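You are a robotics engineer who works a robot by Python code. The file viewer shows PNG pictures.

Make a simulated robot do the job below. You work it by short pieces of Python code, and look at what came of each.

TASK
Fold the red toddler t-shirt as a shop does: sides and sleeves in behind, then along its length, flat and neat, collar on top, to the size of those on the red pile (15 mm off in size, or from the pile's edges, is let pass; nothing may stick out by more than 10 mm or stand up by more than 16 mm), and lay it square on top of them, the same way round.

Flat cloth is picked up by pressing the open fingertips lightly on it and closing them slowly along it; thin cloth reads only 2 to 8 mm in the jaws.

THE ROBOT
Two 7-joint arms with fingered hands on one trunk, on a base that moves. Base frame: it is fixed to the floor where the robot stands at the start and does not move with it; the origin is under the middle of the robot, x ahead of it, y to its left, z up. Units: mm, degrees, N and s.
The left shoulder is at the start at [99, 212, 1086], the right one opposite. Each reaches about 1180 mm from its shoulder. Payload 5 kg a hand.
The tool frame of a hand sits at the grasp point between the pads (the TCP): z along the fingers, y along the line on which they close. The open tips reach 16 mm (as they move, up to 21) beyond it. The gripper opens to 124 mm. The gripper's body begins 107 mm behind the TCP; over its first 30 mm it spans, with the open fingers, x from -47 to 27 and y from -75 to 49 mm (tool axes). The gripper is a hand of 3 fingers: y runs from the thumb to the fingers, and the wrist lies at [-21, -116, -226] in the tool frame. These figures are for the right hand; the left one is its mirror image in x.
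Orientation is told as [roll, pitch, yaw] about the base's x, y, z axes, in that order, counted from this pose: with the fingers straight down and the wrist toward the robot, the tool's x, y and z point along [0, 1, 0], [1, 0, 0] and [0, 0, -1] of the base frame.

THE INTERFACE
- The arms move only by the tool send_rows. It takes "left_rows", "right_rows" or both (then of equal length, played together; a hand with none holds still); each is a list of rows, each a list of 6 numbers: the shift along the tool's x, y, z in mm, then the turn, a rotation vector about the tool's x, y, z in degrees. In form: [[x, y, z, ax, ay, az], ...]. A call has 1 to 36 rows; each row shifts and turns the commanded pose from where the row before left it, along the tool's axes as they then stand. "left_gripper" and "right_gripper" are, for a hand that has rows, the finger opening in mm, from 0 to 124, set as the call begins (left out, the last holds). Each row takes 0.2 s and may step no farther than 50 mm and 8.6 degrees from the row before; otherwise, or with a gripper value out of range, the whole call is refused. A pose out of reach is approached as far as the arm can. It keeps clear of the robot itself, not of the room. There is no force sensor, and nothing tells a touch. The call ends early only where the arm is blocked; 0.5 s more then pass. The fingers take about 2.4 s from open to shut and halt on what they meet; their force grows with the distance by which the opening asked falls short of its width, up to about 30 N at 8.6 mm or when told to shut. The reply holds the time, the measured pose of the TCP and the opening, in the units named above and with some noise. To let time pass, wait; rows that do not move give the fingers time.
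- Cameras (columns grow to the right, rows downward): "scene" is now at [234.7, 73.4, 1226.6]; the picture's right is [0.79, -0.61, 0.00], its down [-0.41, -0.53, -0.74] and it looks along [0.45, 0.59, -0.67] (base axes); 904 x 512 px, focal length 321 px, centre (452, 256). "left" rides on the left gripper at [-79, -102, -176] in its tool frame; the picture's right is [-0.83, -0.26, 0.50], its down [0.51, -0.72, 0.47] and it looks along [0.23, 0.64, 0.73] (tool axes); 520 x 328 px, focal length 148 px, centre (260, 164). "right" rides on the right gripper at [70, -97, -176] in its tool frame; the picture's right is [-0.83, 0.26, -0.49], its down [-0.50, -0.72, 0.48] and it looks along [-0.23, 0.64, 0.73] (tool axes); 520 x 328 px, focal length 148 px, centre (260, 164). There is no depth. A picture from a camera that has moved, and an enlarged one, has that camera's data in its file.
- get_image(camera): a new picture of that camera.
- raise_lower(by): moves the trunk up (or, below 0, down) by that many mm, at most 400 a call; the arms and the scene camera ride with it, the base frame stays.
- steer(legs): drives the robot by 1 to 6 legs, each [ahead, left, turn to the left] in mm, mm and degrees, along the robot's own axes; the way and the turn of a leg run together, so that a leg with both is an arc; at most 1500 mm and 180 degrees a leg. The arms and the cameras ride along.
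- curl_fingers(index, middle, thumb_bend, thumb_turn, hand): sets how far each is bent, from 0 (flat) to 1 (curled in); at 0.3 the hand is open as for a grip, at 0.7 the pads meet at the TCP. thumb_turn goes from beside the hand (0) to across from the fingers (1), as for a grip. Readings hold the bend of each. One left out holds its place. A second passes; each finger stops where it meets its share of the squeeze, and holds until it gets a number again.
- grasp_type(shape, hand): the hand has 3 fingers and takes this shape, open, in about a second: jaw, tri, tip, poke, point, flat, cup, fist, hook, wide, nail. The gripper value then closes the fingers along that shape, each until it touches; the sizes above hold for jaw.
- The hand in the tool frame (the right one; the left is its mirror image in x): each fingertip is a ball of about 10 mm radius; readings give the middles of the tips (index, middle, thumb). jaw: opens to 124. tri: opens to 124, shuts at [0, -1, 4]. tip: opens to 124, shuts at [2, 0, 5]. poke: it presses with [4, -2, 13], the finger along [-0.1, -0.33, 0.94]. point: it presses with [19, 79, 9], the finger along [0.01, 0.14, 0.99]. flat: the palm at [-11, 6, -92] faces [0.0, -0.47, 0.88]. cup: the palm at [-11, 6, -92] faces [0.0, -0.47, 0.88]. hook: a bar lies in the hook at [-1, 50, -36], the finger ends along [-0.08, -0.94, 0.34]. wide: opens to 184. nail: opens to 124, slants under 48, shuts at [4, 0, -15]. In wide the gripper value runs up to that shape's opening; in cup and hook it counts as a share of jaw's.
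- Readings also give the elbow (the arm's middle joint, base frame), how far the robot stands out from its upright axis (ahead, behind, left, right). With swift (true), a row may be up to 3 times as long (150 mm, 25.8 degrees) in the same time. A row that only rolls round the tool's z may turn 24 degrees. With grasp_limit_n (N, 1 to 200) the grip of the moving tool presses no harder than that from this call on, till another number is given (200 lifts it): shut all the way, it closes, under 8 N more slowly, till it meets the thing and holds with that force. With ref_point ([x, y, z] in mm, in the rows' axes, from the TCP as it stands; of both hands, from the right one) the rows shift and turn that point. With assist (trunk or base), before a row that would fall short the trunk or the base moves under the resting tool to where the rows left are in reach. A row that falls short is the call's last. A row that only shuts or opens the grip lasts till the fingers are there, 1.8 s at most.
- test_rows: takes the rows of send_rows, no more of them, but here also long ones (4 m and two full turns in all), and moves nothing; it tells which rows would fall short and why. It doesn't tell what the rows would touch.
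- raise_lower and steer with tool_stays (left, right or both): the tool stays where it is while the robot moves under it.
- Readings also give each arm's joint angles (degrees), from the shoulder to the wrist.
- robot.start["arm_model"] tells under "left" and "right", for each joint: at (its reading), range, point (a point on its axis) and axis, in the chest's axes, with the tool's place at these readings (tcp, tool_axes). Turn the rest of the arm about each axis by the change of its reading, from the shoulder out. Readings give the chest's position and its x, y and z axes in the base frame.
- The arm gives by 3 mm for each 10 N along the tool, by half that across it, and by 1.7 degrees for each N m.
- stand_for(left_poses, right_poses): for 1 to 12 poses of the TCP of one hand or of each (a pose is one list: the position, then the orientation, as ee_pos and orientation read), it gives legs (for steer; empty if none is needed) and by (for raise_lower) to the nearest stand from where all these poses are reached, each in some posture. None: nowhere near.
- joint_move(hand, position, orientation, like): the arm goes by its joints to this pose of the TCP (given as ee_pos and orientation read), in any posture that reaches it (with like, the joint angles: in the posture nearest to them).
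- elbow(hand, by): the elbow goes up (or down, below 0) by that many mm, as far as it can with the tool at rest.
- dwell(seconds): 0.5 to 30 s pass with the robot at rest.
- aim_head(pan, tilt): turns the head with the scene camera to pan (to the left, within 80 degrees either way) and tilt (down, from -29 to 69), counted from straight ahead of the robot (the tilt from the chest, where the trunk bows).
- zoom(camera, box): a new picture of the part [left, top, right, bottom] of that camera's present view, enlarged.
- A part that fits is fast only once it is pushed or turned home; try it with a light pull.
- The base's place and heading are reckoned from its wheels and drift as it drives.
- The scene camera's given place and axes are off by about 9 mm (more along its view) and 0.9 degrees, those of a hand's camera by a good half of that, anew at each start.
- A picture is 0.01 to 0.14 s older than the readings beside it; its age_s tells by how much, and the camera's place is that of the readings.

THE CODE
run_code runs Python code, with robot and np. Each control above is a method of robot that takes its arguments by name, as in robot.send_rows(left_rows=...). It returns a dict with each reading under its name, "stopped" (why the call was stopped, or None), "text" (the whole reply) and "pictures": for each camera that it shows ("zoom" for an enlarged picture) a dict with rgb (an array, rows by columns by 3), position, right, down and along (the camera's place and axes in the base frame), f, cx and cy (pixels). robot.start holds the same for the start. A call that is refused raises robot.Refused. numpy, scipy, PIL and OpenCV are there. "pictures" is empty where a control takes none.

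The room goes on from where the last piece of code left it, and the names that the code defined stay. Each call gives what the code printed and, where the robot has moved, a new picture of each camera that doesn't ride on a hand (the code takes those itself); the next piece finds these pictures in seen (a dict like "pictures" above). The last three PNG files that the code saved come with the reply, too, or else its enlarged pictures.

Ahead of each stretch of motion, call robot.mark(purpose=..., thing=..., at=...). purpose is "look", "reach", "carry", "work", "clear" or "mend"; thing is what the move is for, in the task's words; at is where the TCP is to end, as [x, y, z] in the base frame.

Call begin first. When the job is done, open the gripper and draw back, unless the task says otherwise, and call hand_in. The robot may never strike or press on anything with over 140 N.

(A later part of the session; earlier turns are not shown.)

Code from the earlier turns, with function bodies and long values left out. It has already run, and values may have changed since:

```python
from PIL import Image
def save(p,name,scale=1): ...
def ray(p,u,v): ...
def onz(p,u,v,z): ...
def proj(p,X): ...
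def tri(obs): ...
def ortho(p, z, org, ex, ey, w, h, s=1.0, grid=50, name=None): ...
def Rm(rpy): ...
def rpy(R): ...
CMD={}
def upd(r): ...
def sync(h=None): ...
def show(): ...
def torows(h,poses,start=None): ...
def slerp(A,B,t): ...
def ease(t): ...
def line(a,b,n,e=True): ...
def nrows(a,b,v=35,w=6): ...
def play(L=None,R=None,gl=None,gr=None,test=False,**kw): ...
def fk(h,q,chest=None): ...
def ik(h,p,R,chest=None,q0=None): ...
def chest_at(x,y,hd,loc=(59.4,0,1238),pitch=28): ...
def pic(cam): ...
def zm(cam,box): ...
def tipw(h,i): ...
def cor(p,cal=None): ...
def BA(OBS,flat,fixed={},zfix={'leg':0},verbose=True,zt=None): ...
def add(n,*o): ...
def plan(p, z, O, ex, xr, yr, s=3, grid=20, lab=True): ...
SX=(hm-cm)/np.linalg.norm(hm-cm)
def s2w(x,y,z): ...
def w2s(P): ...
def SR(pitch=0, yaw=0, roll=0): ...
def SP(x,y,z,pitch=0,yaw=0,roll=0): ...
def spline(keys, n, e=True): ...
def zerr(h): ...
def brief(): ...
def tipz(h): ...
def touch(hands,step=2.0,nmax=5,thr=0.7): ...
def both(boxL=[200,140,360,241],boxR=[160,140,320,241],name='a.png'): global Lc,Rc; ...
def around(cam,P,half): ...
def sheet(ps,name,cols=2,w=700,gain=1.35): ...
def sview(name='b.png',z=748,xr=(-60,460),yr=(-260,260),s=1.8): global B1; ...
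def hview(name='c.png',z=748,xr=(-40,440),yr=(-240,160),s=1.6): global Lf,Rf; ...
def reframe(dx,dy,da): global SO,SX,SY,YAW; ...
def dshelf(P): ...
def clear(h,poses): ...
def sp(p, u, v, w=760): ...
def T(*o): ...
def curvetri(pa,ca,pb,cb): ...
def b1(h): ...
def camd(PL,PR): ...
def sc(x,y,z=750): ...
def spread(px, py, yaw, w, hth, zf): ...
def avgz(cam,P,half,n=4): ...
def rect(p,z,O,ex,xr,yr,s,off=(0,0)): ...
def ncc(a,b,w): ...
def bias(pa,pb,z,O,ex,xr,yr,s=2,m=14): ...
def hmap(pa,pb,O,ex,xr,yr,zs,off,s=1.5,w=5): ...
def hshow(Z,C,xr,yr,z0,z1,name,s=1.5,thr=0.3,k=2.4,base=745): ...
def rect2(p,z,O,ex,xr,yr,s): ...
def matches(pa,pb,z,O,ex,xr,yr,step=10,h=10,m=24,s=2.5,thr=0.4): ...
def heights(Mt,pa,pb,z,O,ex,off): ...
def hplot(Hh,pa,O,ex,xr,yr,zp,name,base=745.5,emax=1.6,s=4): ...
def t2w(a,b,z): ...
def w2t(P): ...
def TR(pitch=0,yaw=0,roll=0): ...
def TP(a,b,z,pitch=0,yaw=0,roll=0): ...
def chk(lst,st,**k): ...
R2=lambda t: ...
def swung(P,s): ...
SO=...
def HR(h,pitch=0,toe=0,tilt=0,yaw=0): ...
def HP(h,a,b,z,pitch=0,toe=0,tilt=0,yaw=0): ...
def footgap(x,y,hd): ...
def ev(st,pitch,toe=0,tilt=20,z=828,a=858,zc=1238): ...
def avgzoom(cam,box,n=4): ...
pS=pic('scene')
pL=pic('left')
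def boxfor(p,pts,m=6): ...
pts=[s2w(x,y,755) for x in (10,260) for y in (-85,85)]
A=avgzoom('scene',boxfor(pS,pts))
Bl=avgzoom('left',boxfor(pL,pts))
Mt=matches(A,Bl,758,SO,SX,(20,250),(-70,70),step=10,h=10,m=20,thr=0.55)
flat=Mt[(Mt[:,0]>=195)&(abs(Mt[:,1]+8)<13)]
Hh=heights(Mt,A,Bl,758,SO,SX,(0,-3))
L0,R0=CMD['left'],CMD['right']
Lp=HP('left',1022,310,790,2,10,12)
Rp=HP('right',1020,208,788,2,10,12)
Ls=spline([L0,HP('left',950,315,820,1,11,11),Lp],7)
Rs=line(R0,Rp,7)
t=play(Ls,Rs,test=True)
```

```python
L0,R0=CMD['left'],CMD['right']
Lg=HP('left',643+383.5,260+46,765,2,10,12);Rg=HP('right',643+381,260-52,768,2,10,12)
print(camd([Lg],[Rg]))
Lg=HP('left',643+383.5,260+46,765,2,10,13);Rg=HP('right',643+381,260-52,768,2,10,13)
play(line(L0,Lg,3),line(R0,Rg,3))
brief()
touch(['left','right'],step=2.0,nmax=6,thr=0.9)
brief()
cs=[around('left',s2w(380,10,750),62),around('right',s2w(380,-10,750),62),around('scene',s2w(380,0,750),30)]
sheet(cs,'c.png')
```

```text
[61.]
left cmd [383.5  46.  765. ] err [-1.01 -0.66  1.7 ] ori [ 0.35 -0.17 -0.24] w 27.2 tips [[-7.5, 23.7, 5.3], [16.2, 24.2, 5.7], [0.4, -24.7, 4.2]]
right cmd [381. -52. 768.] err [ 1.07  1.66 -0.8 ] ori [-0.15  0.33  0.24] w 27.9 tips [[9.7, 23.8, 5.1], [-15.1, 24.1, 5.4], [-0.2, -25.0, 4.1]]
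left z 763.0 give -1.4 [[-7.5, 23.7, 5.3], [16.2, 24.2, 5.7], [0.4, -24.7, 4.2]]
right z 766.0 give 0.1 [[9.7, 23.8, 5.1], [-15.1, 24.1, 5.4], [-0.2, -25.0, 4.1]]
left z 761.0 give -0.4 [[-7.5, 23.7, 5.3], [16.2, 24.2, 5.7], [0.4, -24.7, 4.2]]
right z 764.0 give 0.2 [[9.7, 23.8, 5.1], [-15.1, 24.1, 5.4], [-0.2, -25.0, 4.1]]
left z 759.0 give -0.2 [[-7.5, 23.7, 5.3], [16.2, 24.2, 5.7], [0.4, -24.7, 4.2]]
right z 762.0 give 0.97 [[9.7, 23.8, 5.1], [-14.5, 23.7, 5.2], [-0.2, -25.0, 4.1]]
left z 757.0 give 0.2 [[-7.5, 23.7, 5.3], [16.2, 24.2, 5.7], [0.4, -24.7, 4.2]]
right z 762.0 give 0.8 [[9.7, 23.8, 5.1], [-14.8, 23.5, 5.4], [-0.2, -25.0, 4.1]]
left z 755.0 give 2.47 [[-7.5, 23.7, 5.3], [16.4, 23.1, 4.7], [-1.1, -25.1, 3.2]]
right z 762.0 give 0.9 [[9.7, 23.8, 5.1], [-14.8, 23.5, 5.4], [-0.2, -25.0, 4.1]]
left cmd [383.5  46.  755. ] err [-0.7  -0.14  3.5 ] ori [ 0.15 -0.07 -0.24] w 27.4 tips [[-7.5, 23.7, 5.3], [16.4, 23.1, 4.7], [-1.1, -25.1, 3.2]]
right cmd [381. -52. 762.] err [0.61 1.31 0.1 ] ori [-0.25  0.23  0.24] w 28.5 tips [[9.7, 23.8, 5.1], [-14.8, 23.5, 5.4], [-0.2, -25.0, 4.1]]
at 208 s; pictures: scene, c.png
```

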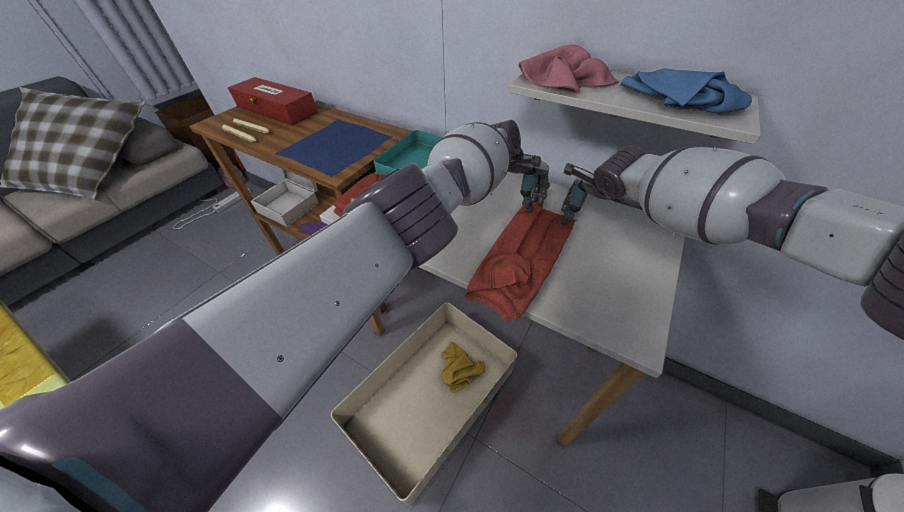

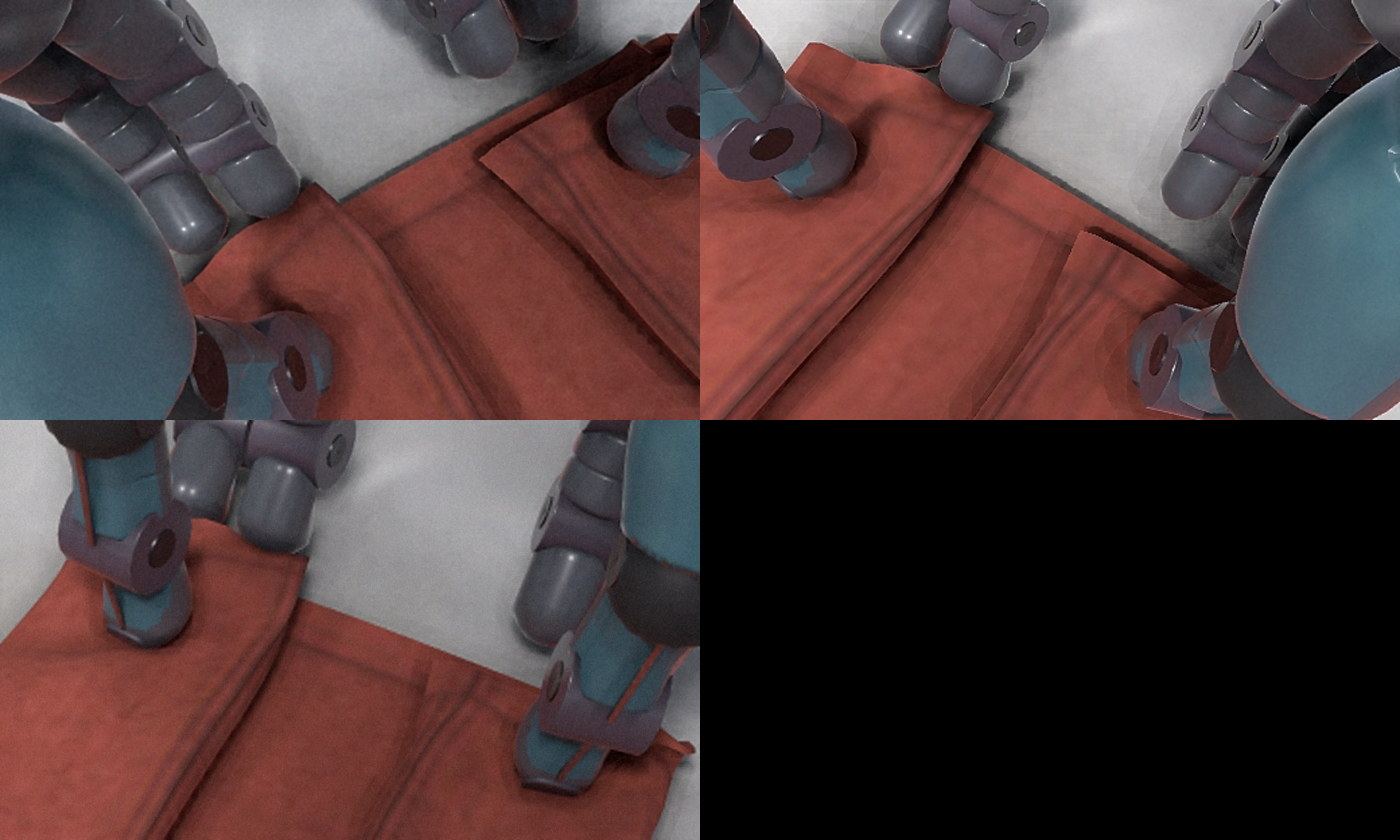

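```python
L0,R0=CMD['left'],CMD['right']
robot.mark(purpose='work',thing='hem of the red toddler t-shirt',at=[float(v) for v in t2w(1017,306,756)])
def back(P,d,dz): 
    y=P[1][:,1].copy();y[2]=0;y/=np.linalg.norm(y);return (P[0]-y*d+[0,0,dz],P[1])
Ls=[back(L0,d,dz) for d,dz in [(5,0),(9,0.3),(10,0.6),(10,1),(10,1.5),(10,2)]]
Rs=[back(R0,d,dz) for d,dz in [(5,-2),(9,-2),(10,-1.8),(10,-1.5),(10,-1),(10,-0.5)]]
play(Ls,Rs,gl=0,gr=0,grasp_limit_n=12)
brief()
cs=[around('left',s2w(370,10,755),62),around('right',s2w(370,-10,755),62),around('scene',s2w(372,0,755),30)]
sheet(cs,'c.png')
```

```text
left cmd [373.65  47.74 757.  ] err [-0.29 -0.75  2.  ] ori [ 0.05  0.13 -0.14] w 0.0 tips [[-7.5, 5.4, 5.9], [16.3, 3.0, 2.8], [0.2, -10.2, 4.6]]
right cmd [371.15 -53.74 761.5 ] err [0.35 1.65 0.2 ] ori [-0.25  0.23  0.24] w 0.0 tips [[8.1, 4.8, 4.4], [-16.4, 6.5, 4.8], [-0.9, -7.5, 5.6]]
at 211 s; pictures: scene, c.png
```

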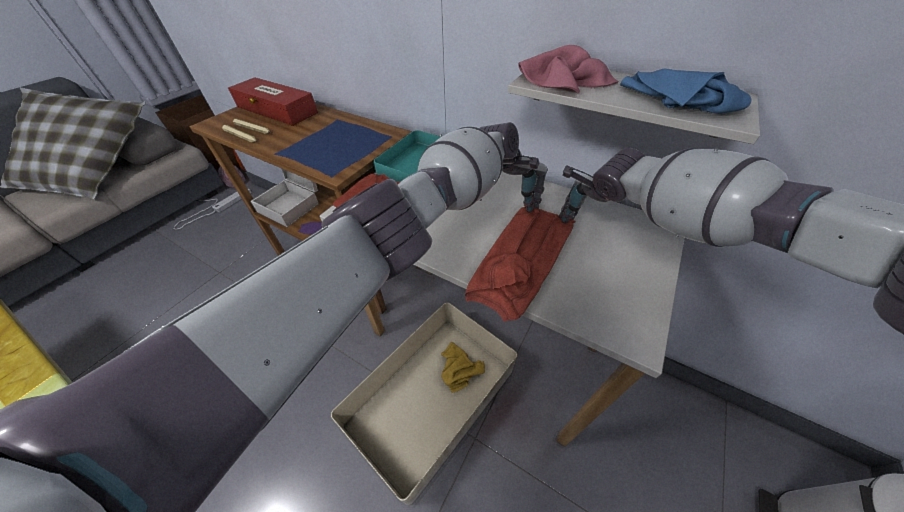

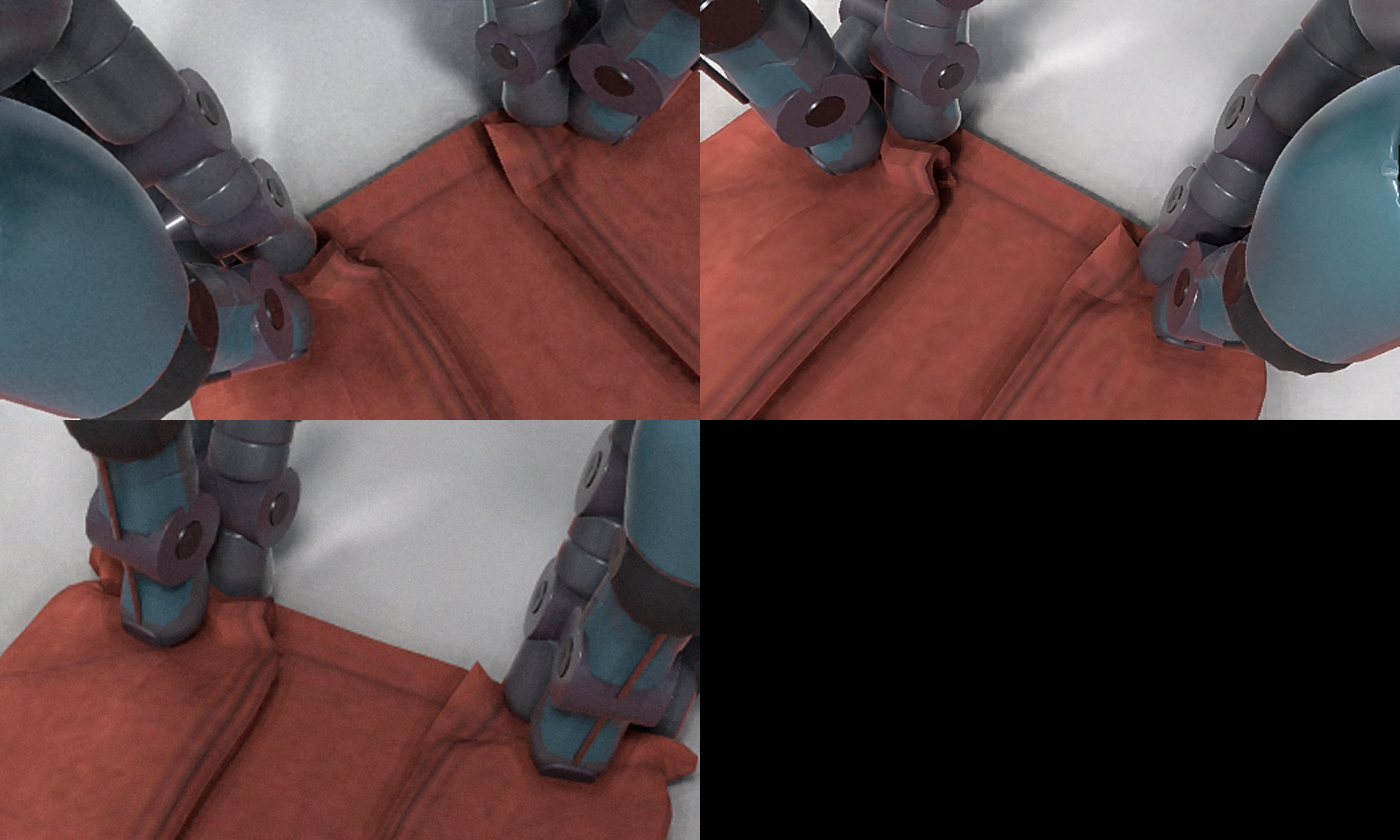

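```python
L0,R0=CMD['left'],CMD['right']
Ls=[(L0[0]+np.r_[-SX*d*0.15,d],L0[1]) for d in (6,13,20)];Rs=[(R0[0]+np.r_[-SX*d*0.15,d],R0[1]) for d in (6,13,19)]
play(Ls,Rs)
brief()
cs=[around('left',s2w(370,10,760),62),around('right',s2w(370,-10,760),62),around('scene',s2w(372,0,760),34)]
sheet(cs,'c.png')
```

```text
left cmd [370.65  47.74 777.  ] err [-0.4   0.37  0.4 ] ori [ 0.15  0.03 -0.14] w 0.0 tips [[-7.5, 5.4, 5.9], [16.3, 3.0, 2.8], [0.2, -10.2, 4.6]]
right cmd [368.3  -53.74 780.5 ] err [0.47 1.   0.3 ] ori [-0.25  0.23  0.24] w 0.0 tips [[9.7, 2.8, 5.2], [-15.4, 6.9, 5.2], [-0.3, -9.4, 5.2]]
at 212 s; pictures: scene, c.png
```

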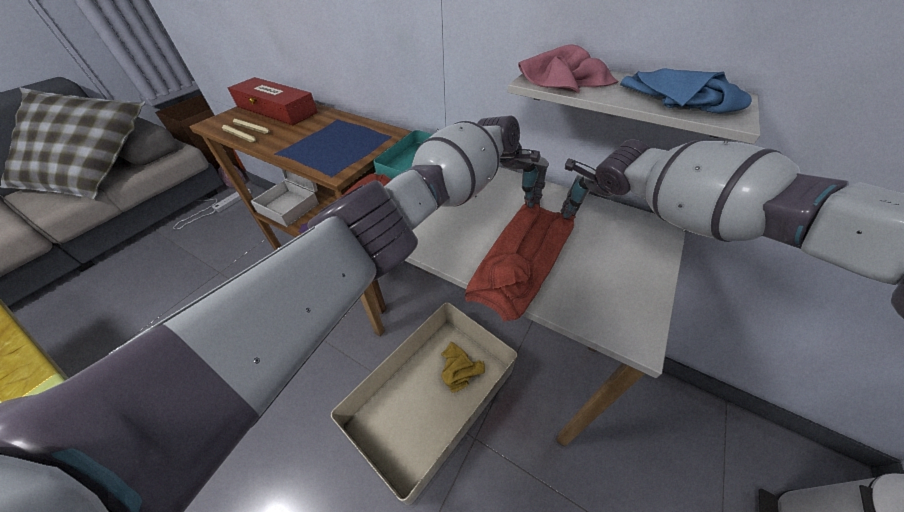

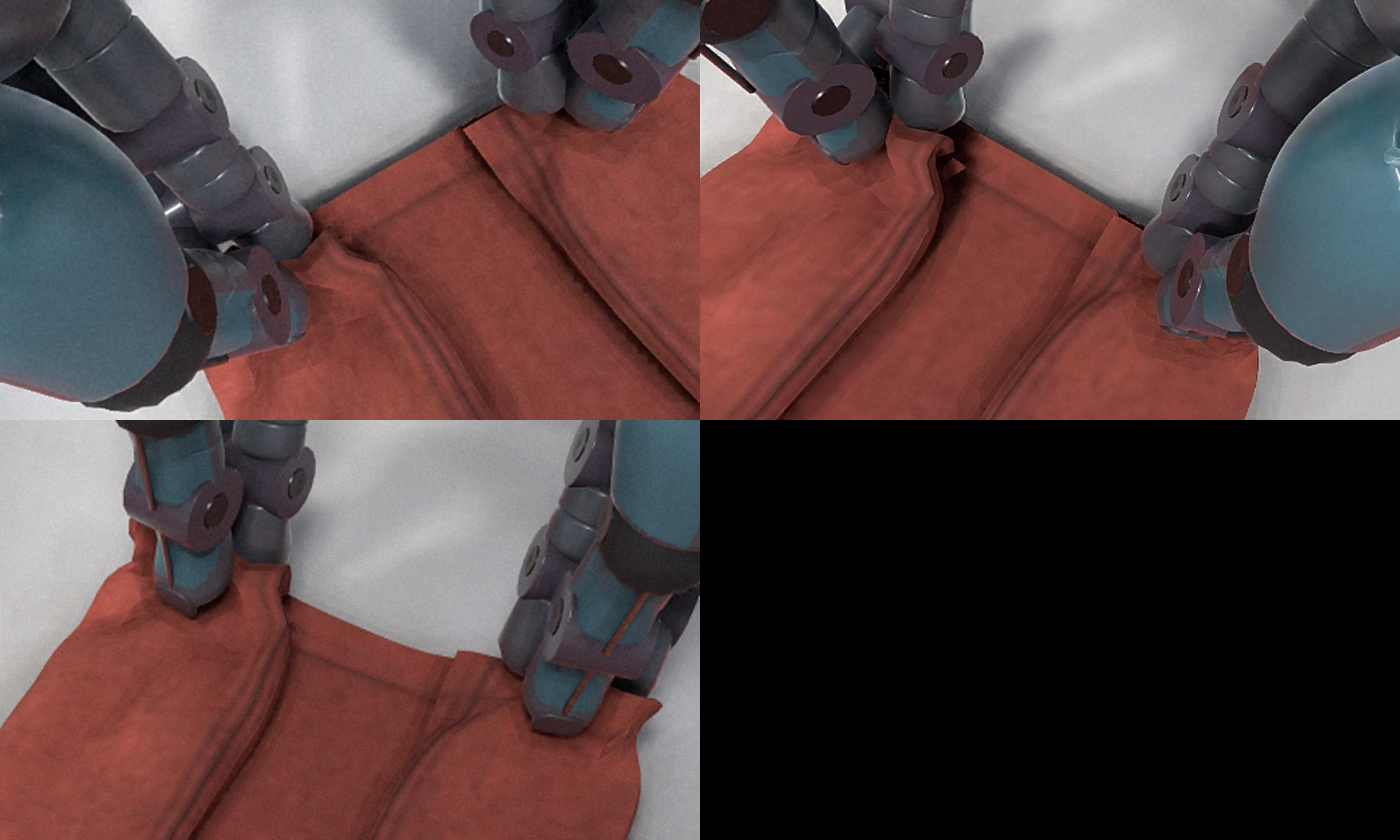

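```python
Image.fromarray(np.vstack([np.hstack([plan(c,z,SO,SX,(320,440),(-100,100),2.4) for c in (cs[2],cs[0],cs[1])]) for z in (750,765)])).save('b.png')
```

```text
at 212 s; pictures: b.png
```

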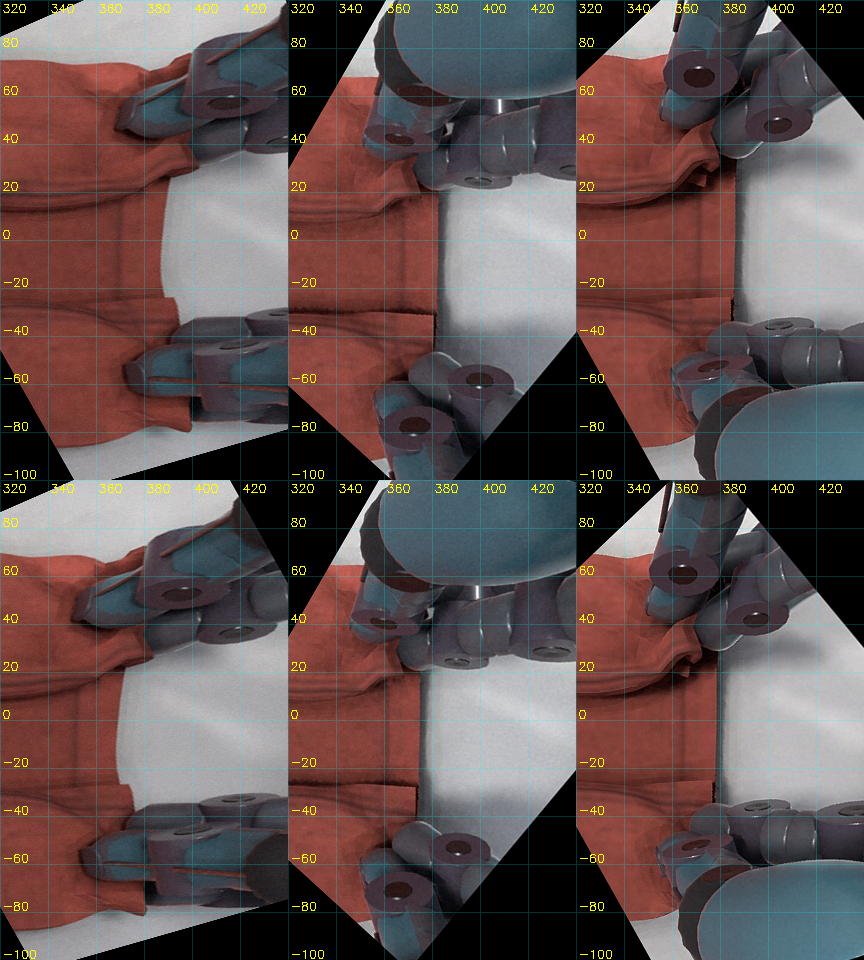

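```python
def FP(h,x,zz,pitch,sp=0):
    y=(47.7+sp) if h=='left' else (-53.7-sp);z0=741.5 if h=='left' else 745.0
    return HP(h,643+x-(0 if h=='left' else 2.3),260+y,z0+zz,pitch,10,13)
keys=[(342,82,-6,2),(282,135,-14,3),(200,160,-22,3),(120,150,-30,3),(60,105,-36,3),(28,62,-40,3),(17,36,-42,3)]
FL=spline([CMD['left']]+[FP('left',*k) for k in keys],26,e=False);FR=spline([CMD['right']]+[FP('right',*k) for k in keys],26,e=False)
print(clear('left',FL),clear('right',FR),camd(FL,FR).min())
t=play(FL,FR,test=True)
if 'every row' in t['text'] and min(clear('left',FL)+clear('right',FR))>5:
    robot.mark(purpose='work',thing='red toddler t-shirt, fold along its length',at=[float(v) for v in FL[-1][0]])
    play(FL[:5],FR[:5])
    brief()
    cs=[around('left',s2w(330,10,820),70),around('right',s2w(330,-10,820),70),around('scene',s2w(310,0,800),48)]
    sheet(cs,'c.png')
```

```text
(37, 38) (40, 38) 73.0
every row is in reach
left fingertips at the last pose, as now bent (base frame): [[510.0, 523.0, 778.0], [503.0, 546.0, 777.0], [496.0, 529.0, 767.0]]
right fingertips at the last pose, as now bent (base frame): [[537.0, 441.0, 780.0], [554.0, 424.0, 780.0], [536.0, 428.0, 771.0]]
left cmd [319.28  50.36 848.69] err [-0.31 -0.69  2.11] ori [ 0.06 -0.11 -0.22] w 0.0 tips [[-7.5, 5.4, 5.9], [16.3, 3.0, 2.8], [0.2, -10.2, 4.6]]
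right cmd [316.97 -56.34 852.21] err [-0.05  0.98  0.39] ori [ 0.04 -0.   -0.08] w 0.0 tips [[7.8, 2.1, 4.9], [-16.0, 4.5, 4.2], [-1.9, -9.4, 4.8]]
at 214 s; pictures: scene, c.png
```

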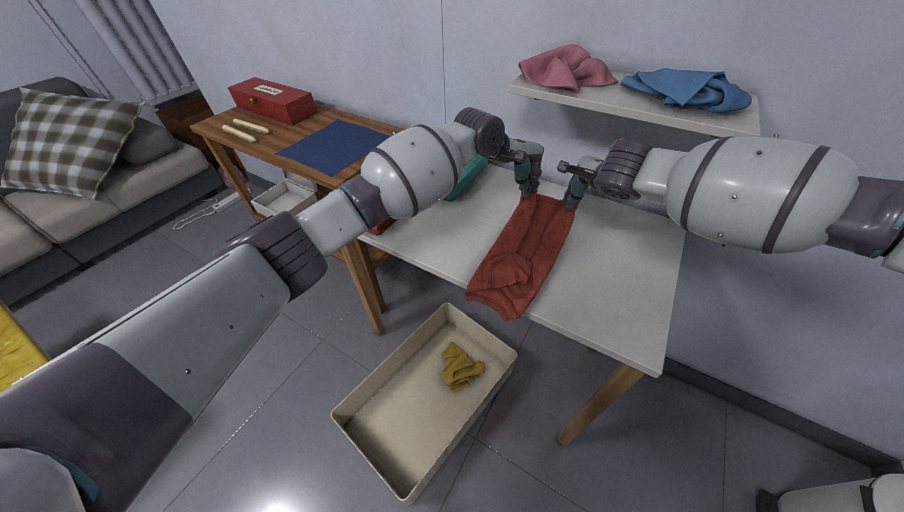

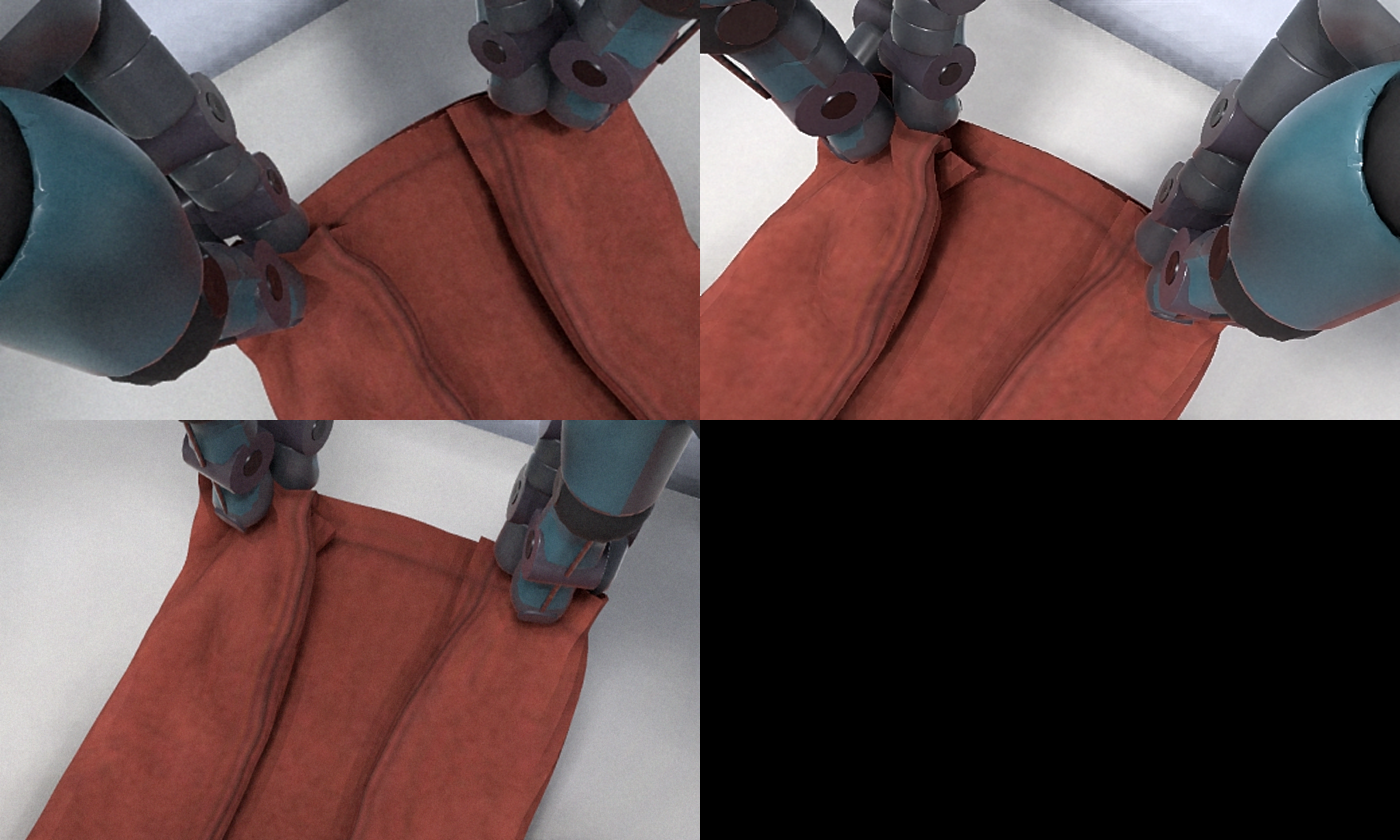

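```python
print([w2s(p[0]).round().tolist() for p in FL[18:]])
play(FL[5:22],FR[5:22])
brief()
cs=[around('left',s2w(60,10,800),95),around('right',s2w(60,-10,800),95),around('scene',s2w(100,0,790),65)]
sheet(cs,'c.png')
```

```text
[[91.0, 51.0, 876.0], [77.0, 51.0, 864.0], [64.0, 51.0, 851.0], [52.0, 51.0, 838.0], [41.0, 51.0, 824.0], [31.0, 51.0, 810.0], [23.0, 51.0, 794.0], [17.0, 51.0, 777.0]]
left cmd [ 52.37  50.7  838.26] err [ 0.29 -0.94  1.14] ori [-0.11  0.1   0.08] w 0.0 tips [[-7.5, 5.4, 5.9], [16.3, 3.0, 2.8], [0.2, -10.2, 4.6]]
right cmd [ 50.07 -56.7  841.76] err [ 0.79  1.23 -0.06] ori [0.01 0.2  0.12] w 0.0 tips [[9.0, 3.1, 4.4], [-16.3, 4.1, 4.4], [-2.3, -8.3, 4.2]]
at 219 s; pictures: scene, c.png
```

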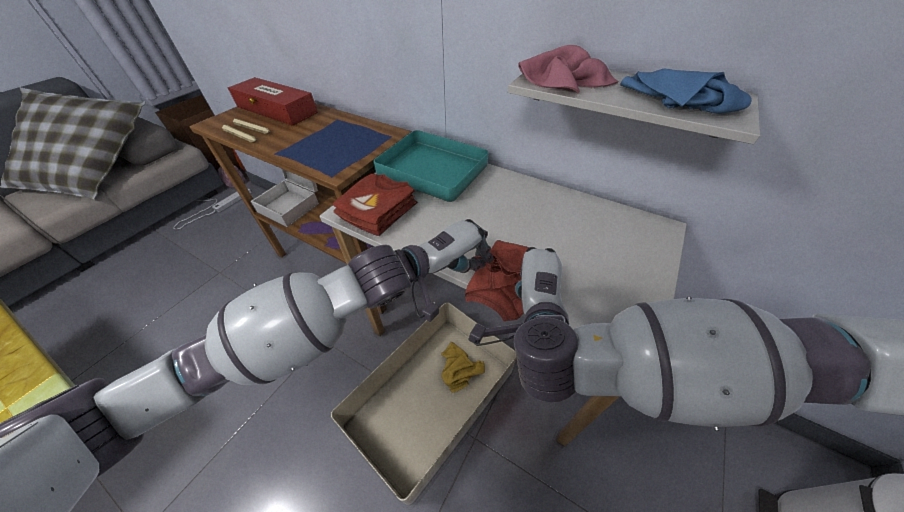

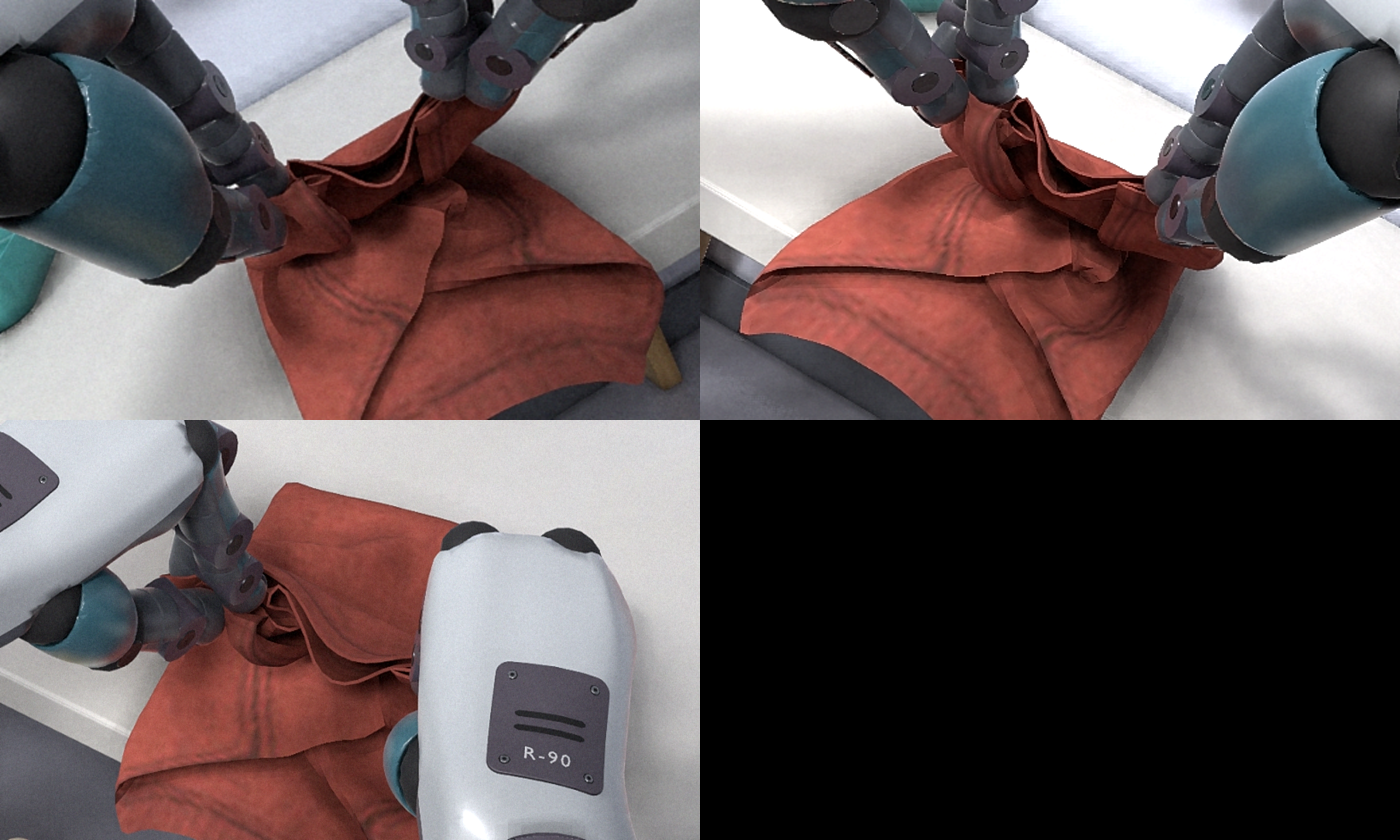

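```python
c2=[avgz('scene',s2w(50,15,830),24,3),around('left',s2w(50,5,830),42),around('right',s2w(50,10,830),42)]
sheet(c2,'c.png',gain=1.6)
Image.fromarray(plan(cs[2],760,SO,SX,(-30,260),(-110,110),3)).save('b.png')
```

```text
at 219 s; pictures: c.png, b.png
```

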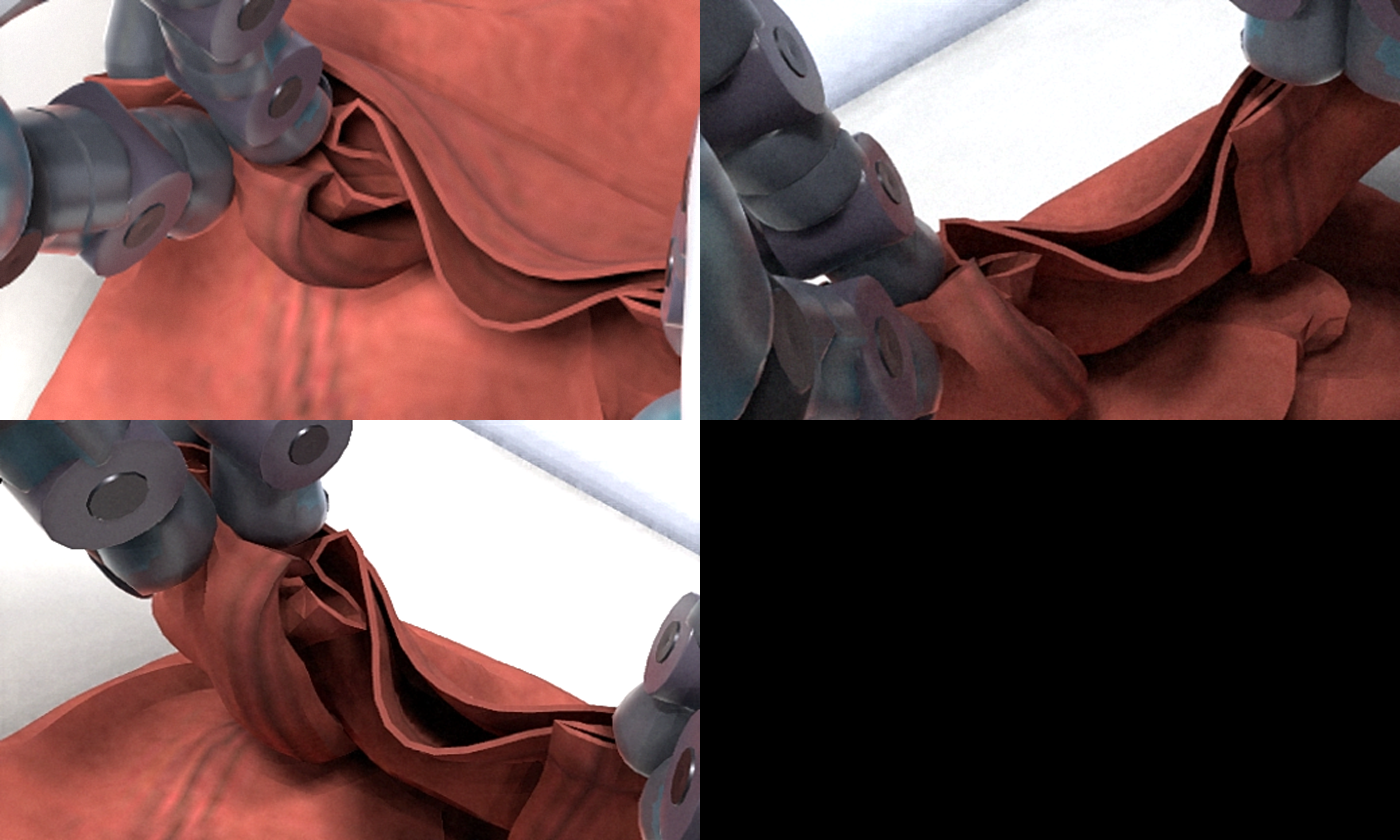

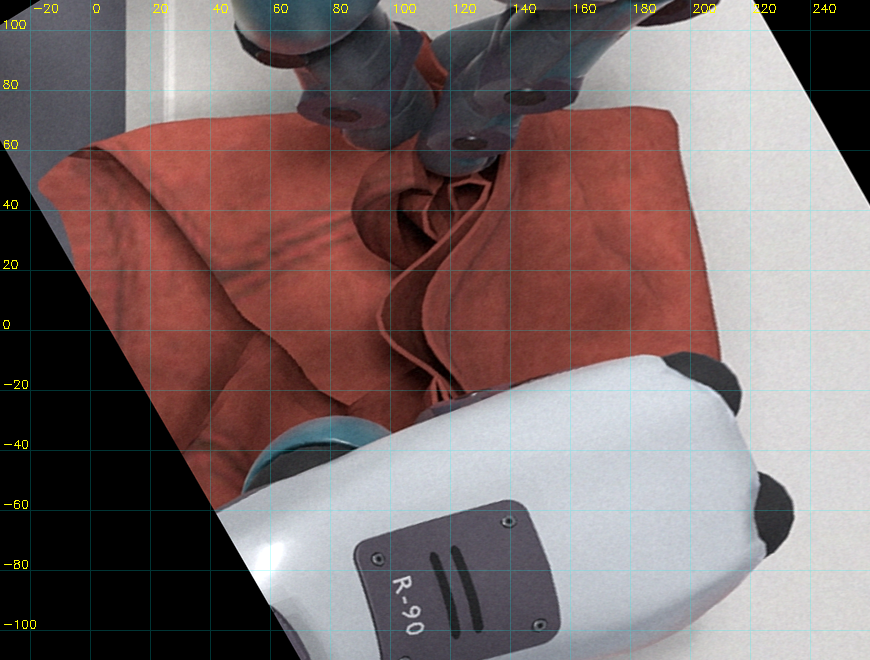

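```python
keys=[(34,70,-40,5),(22,44,-42,6)]
FL=spline([CMD['left']]+[FP('left',*k) for k in keys],5);FR=spline([CMD['right']]+[FP('right',*k) for k in keys],5)
play(FL,FR)
brief()
cs=[around('left',s2w(20,0,770),75),around('right',s2w(20,0,770),75),around('scene',s2w(90,0,770),65)]
sheet(cs,'c.png',gain=1.5)
Image.fromarray(np.hstack([plan(c,770,SO,SX,(-40,100),(-100,100),3.2) for c in (cs[2],cs[0],cs[1])])).save('b.png')
Image.fromarray(plan(cs[2],760,SO,SX,(-30,260),(-110,110),3)).save('a.png')
```

```text
left cmd [ 22.   53.7 785.5] err [ 0.01 -0.17  0.9 ] ori [ 0.31  0.02 -0.4 ] w 0.0 tips [[-7.5, 5.4, 5.9], [16.3, 3.0, 2.8], [0.2, -10.2, 4.6]]
right cmd [ 19.7 -59.7 789. ] err [0.22 0.7  0.  ] ori [-0.01  0.32  0.2 ] w 0.0 tips [[9.0, 3.1, 4.4], [-16.1, 5.6, 4.7], [-2.6, -8.4, 4.5]]
at 220 s; pictures: scene, c.png, b.png, a.png
```

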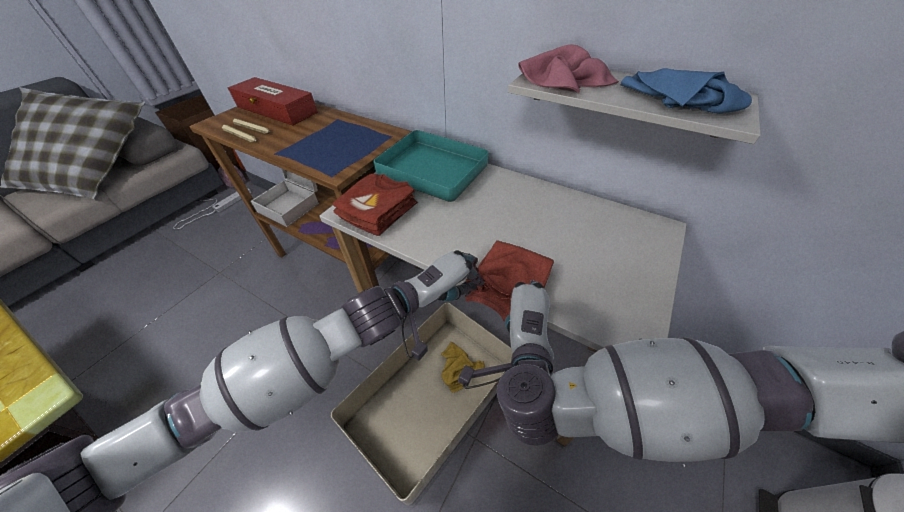

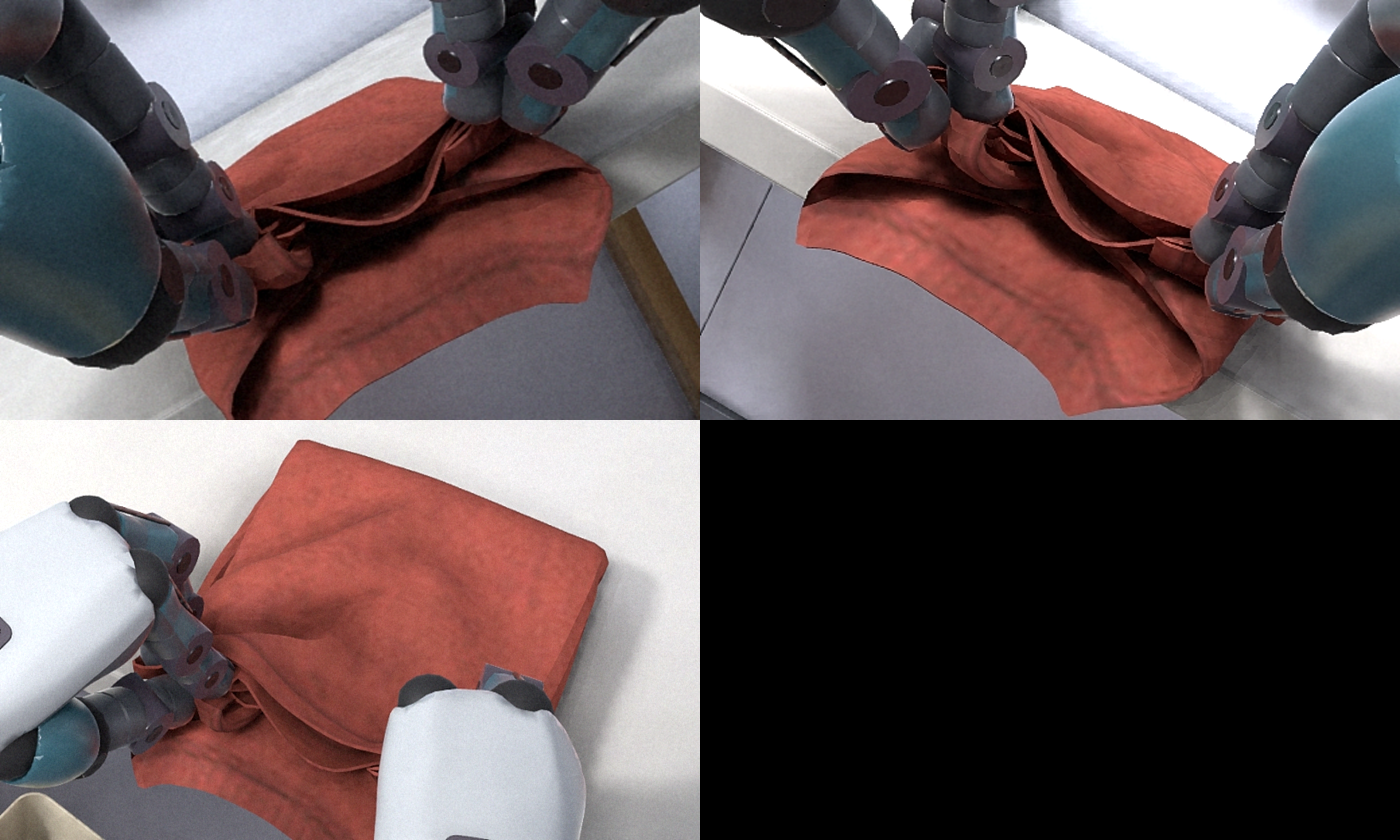

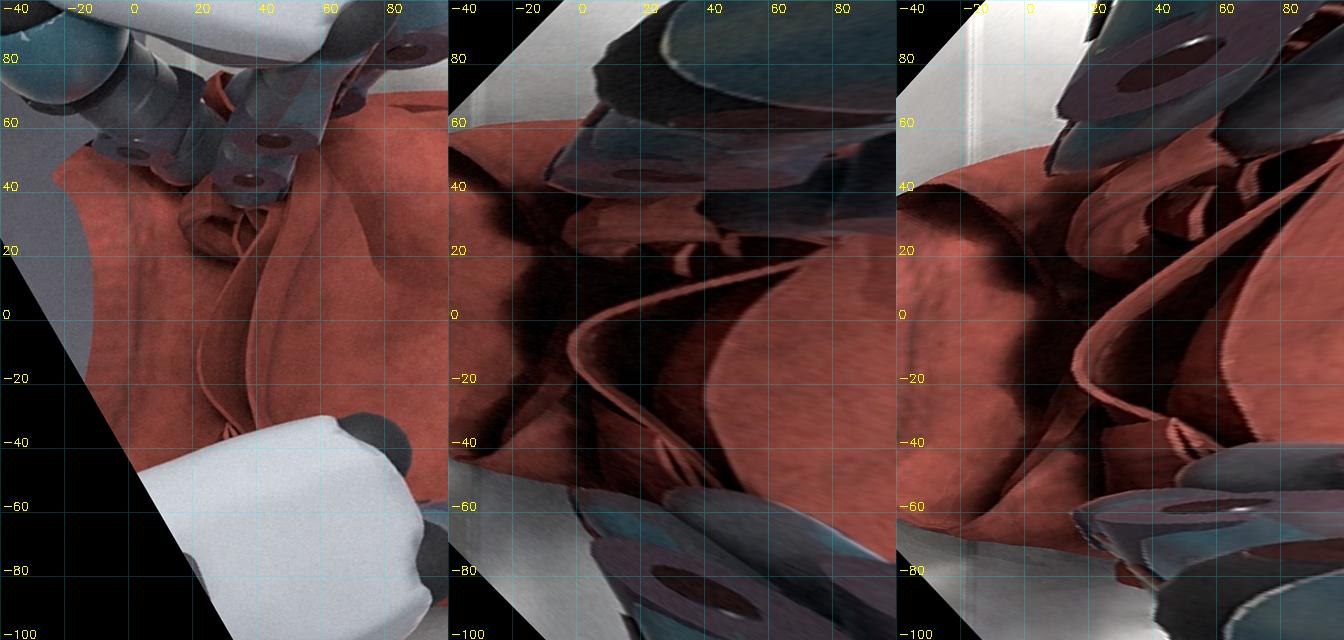

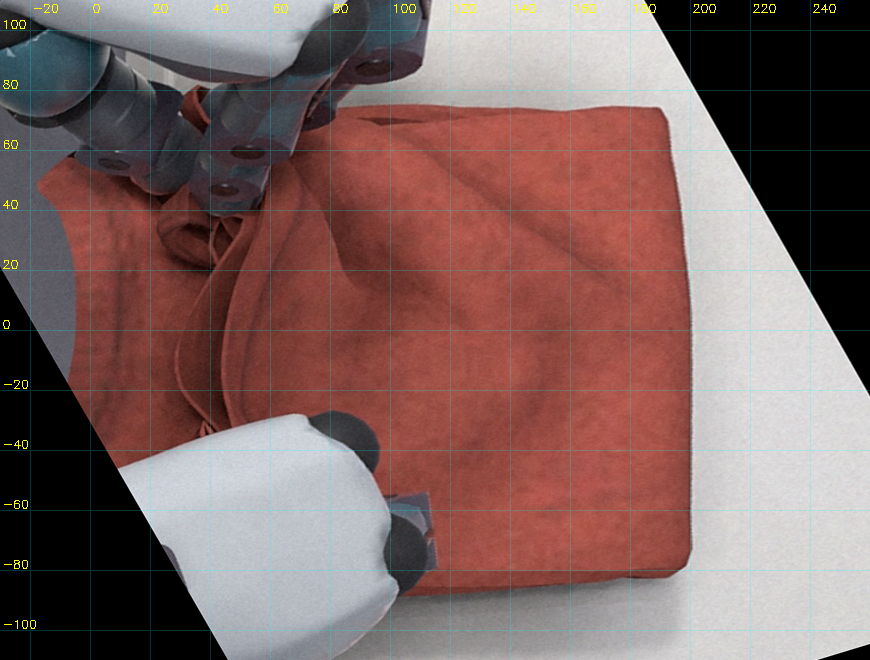

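```python
def FQ(h,x,y,zz,pitch):
    z0=741.5 if h=='left' else 745.0
    return HP(h,643+x,260+y,z0+zz,pitch,10,13)
FL=spline([CMD['left'],FQ('left',16,59,58,-42),FQ('left',8,62,48,-43),FQ('left',5,62,34,-44)],6)
FR=spline([CMD['right'],FQ('right',12,-55,58,-42),FQ('right',3,-53,48,-43),FQ('right',0,-53,34,-44)],6)
play(FL,FR)
brief()
cs=[around('left',s2w(10,0,765),75),around('right',s2w(10,0,765),75),around('scene',s2w(90,0,770),68)]
sheet(cs,'c.png',gain=1.5)
Image.fromarray(plan(cs[2],760,SO,SX,(-30,260),(-110,110),3)).save('a.png')
```

```text
left cmd [  5.   62.  775.5] err [ 0.35 -0.85  1.3 ] ori [ 0.28  0.07 -0.48] w 0.0 tips [[-7.5, 5.4, 5.9], [16.3, 3.0, 2.8], [0.2, -10.2, 4.6]]
right cmd [ -0. -53. 779.] err [0.88 0.51 0.5 ] ori [-0.18  0.07  0.28] w 0.0 tips [[9.0, 3.1, 4.4], [-16.1, 5.6, 4.7], [-2.6, -8.4, 4.5]]
at 222 s; pictures: scene, c.png, a.png
```

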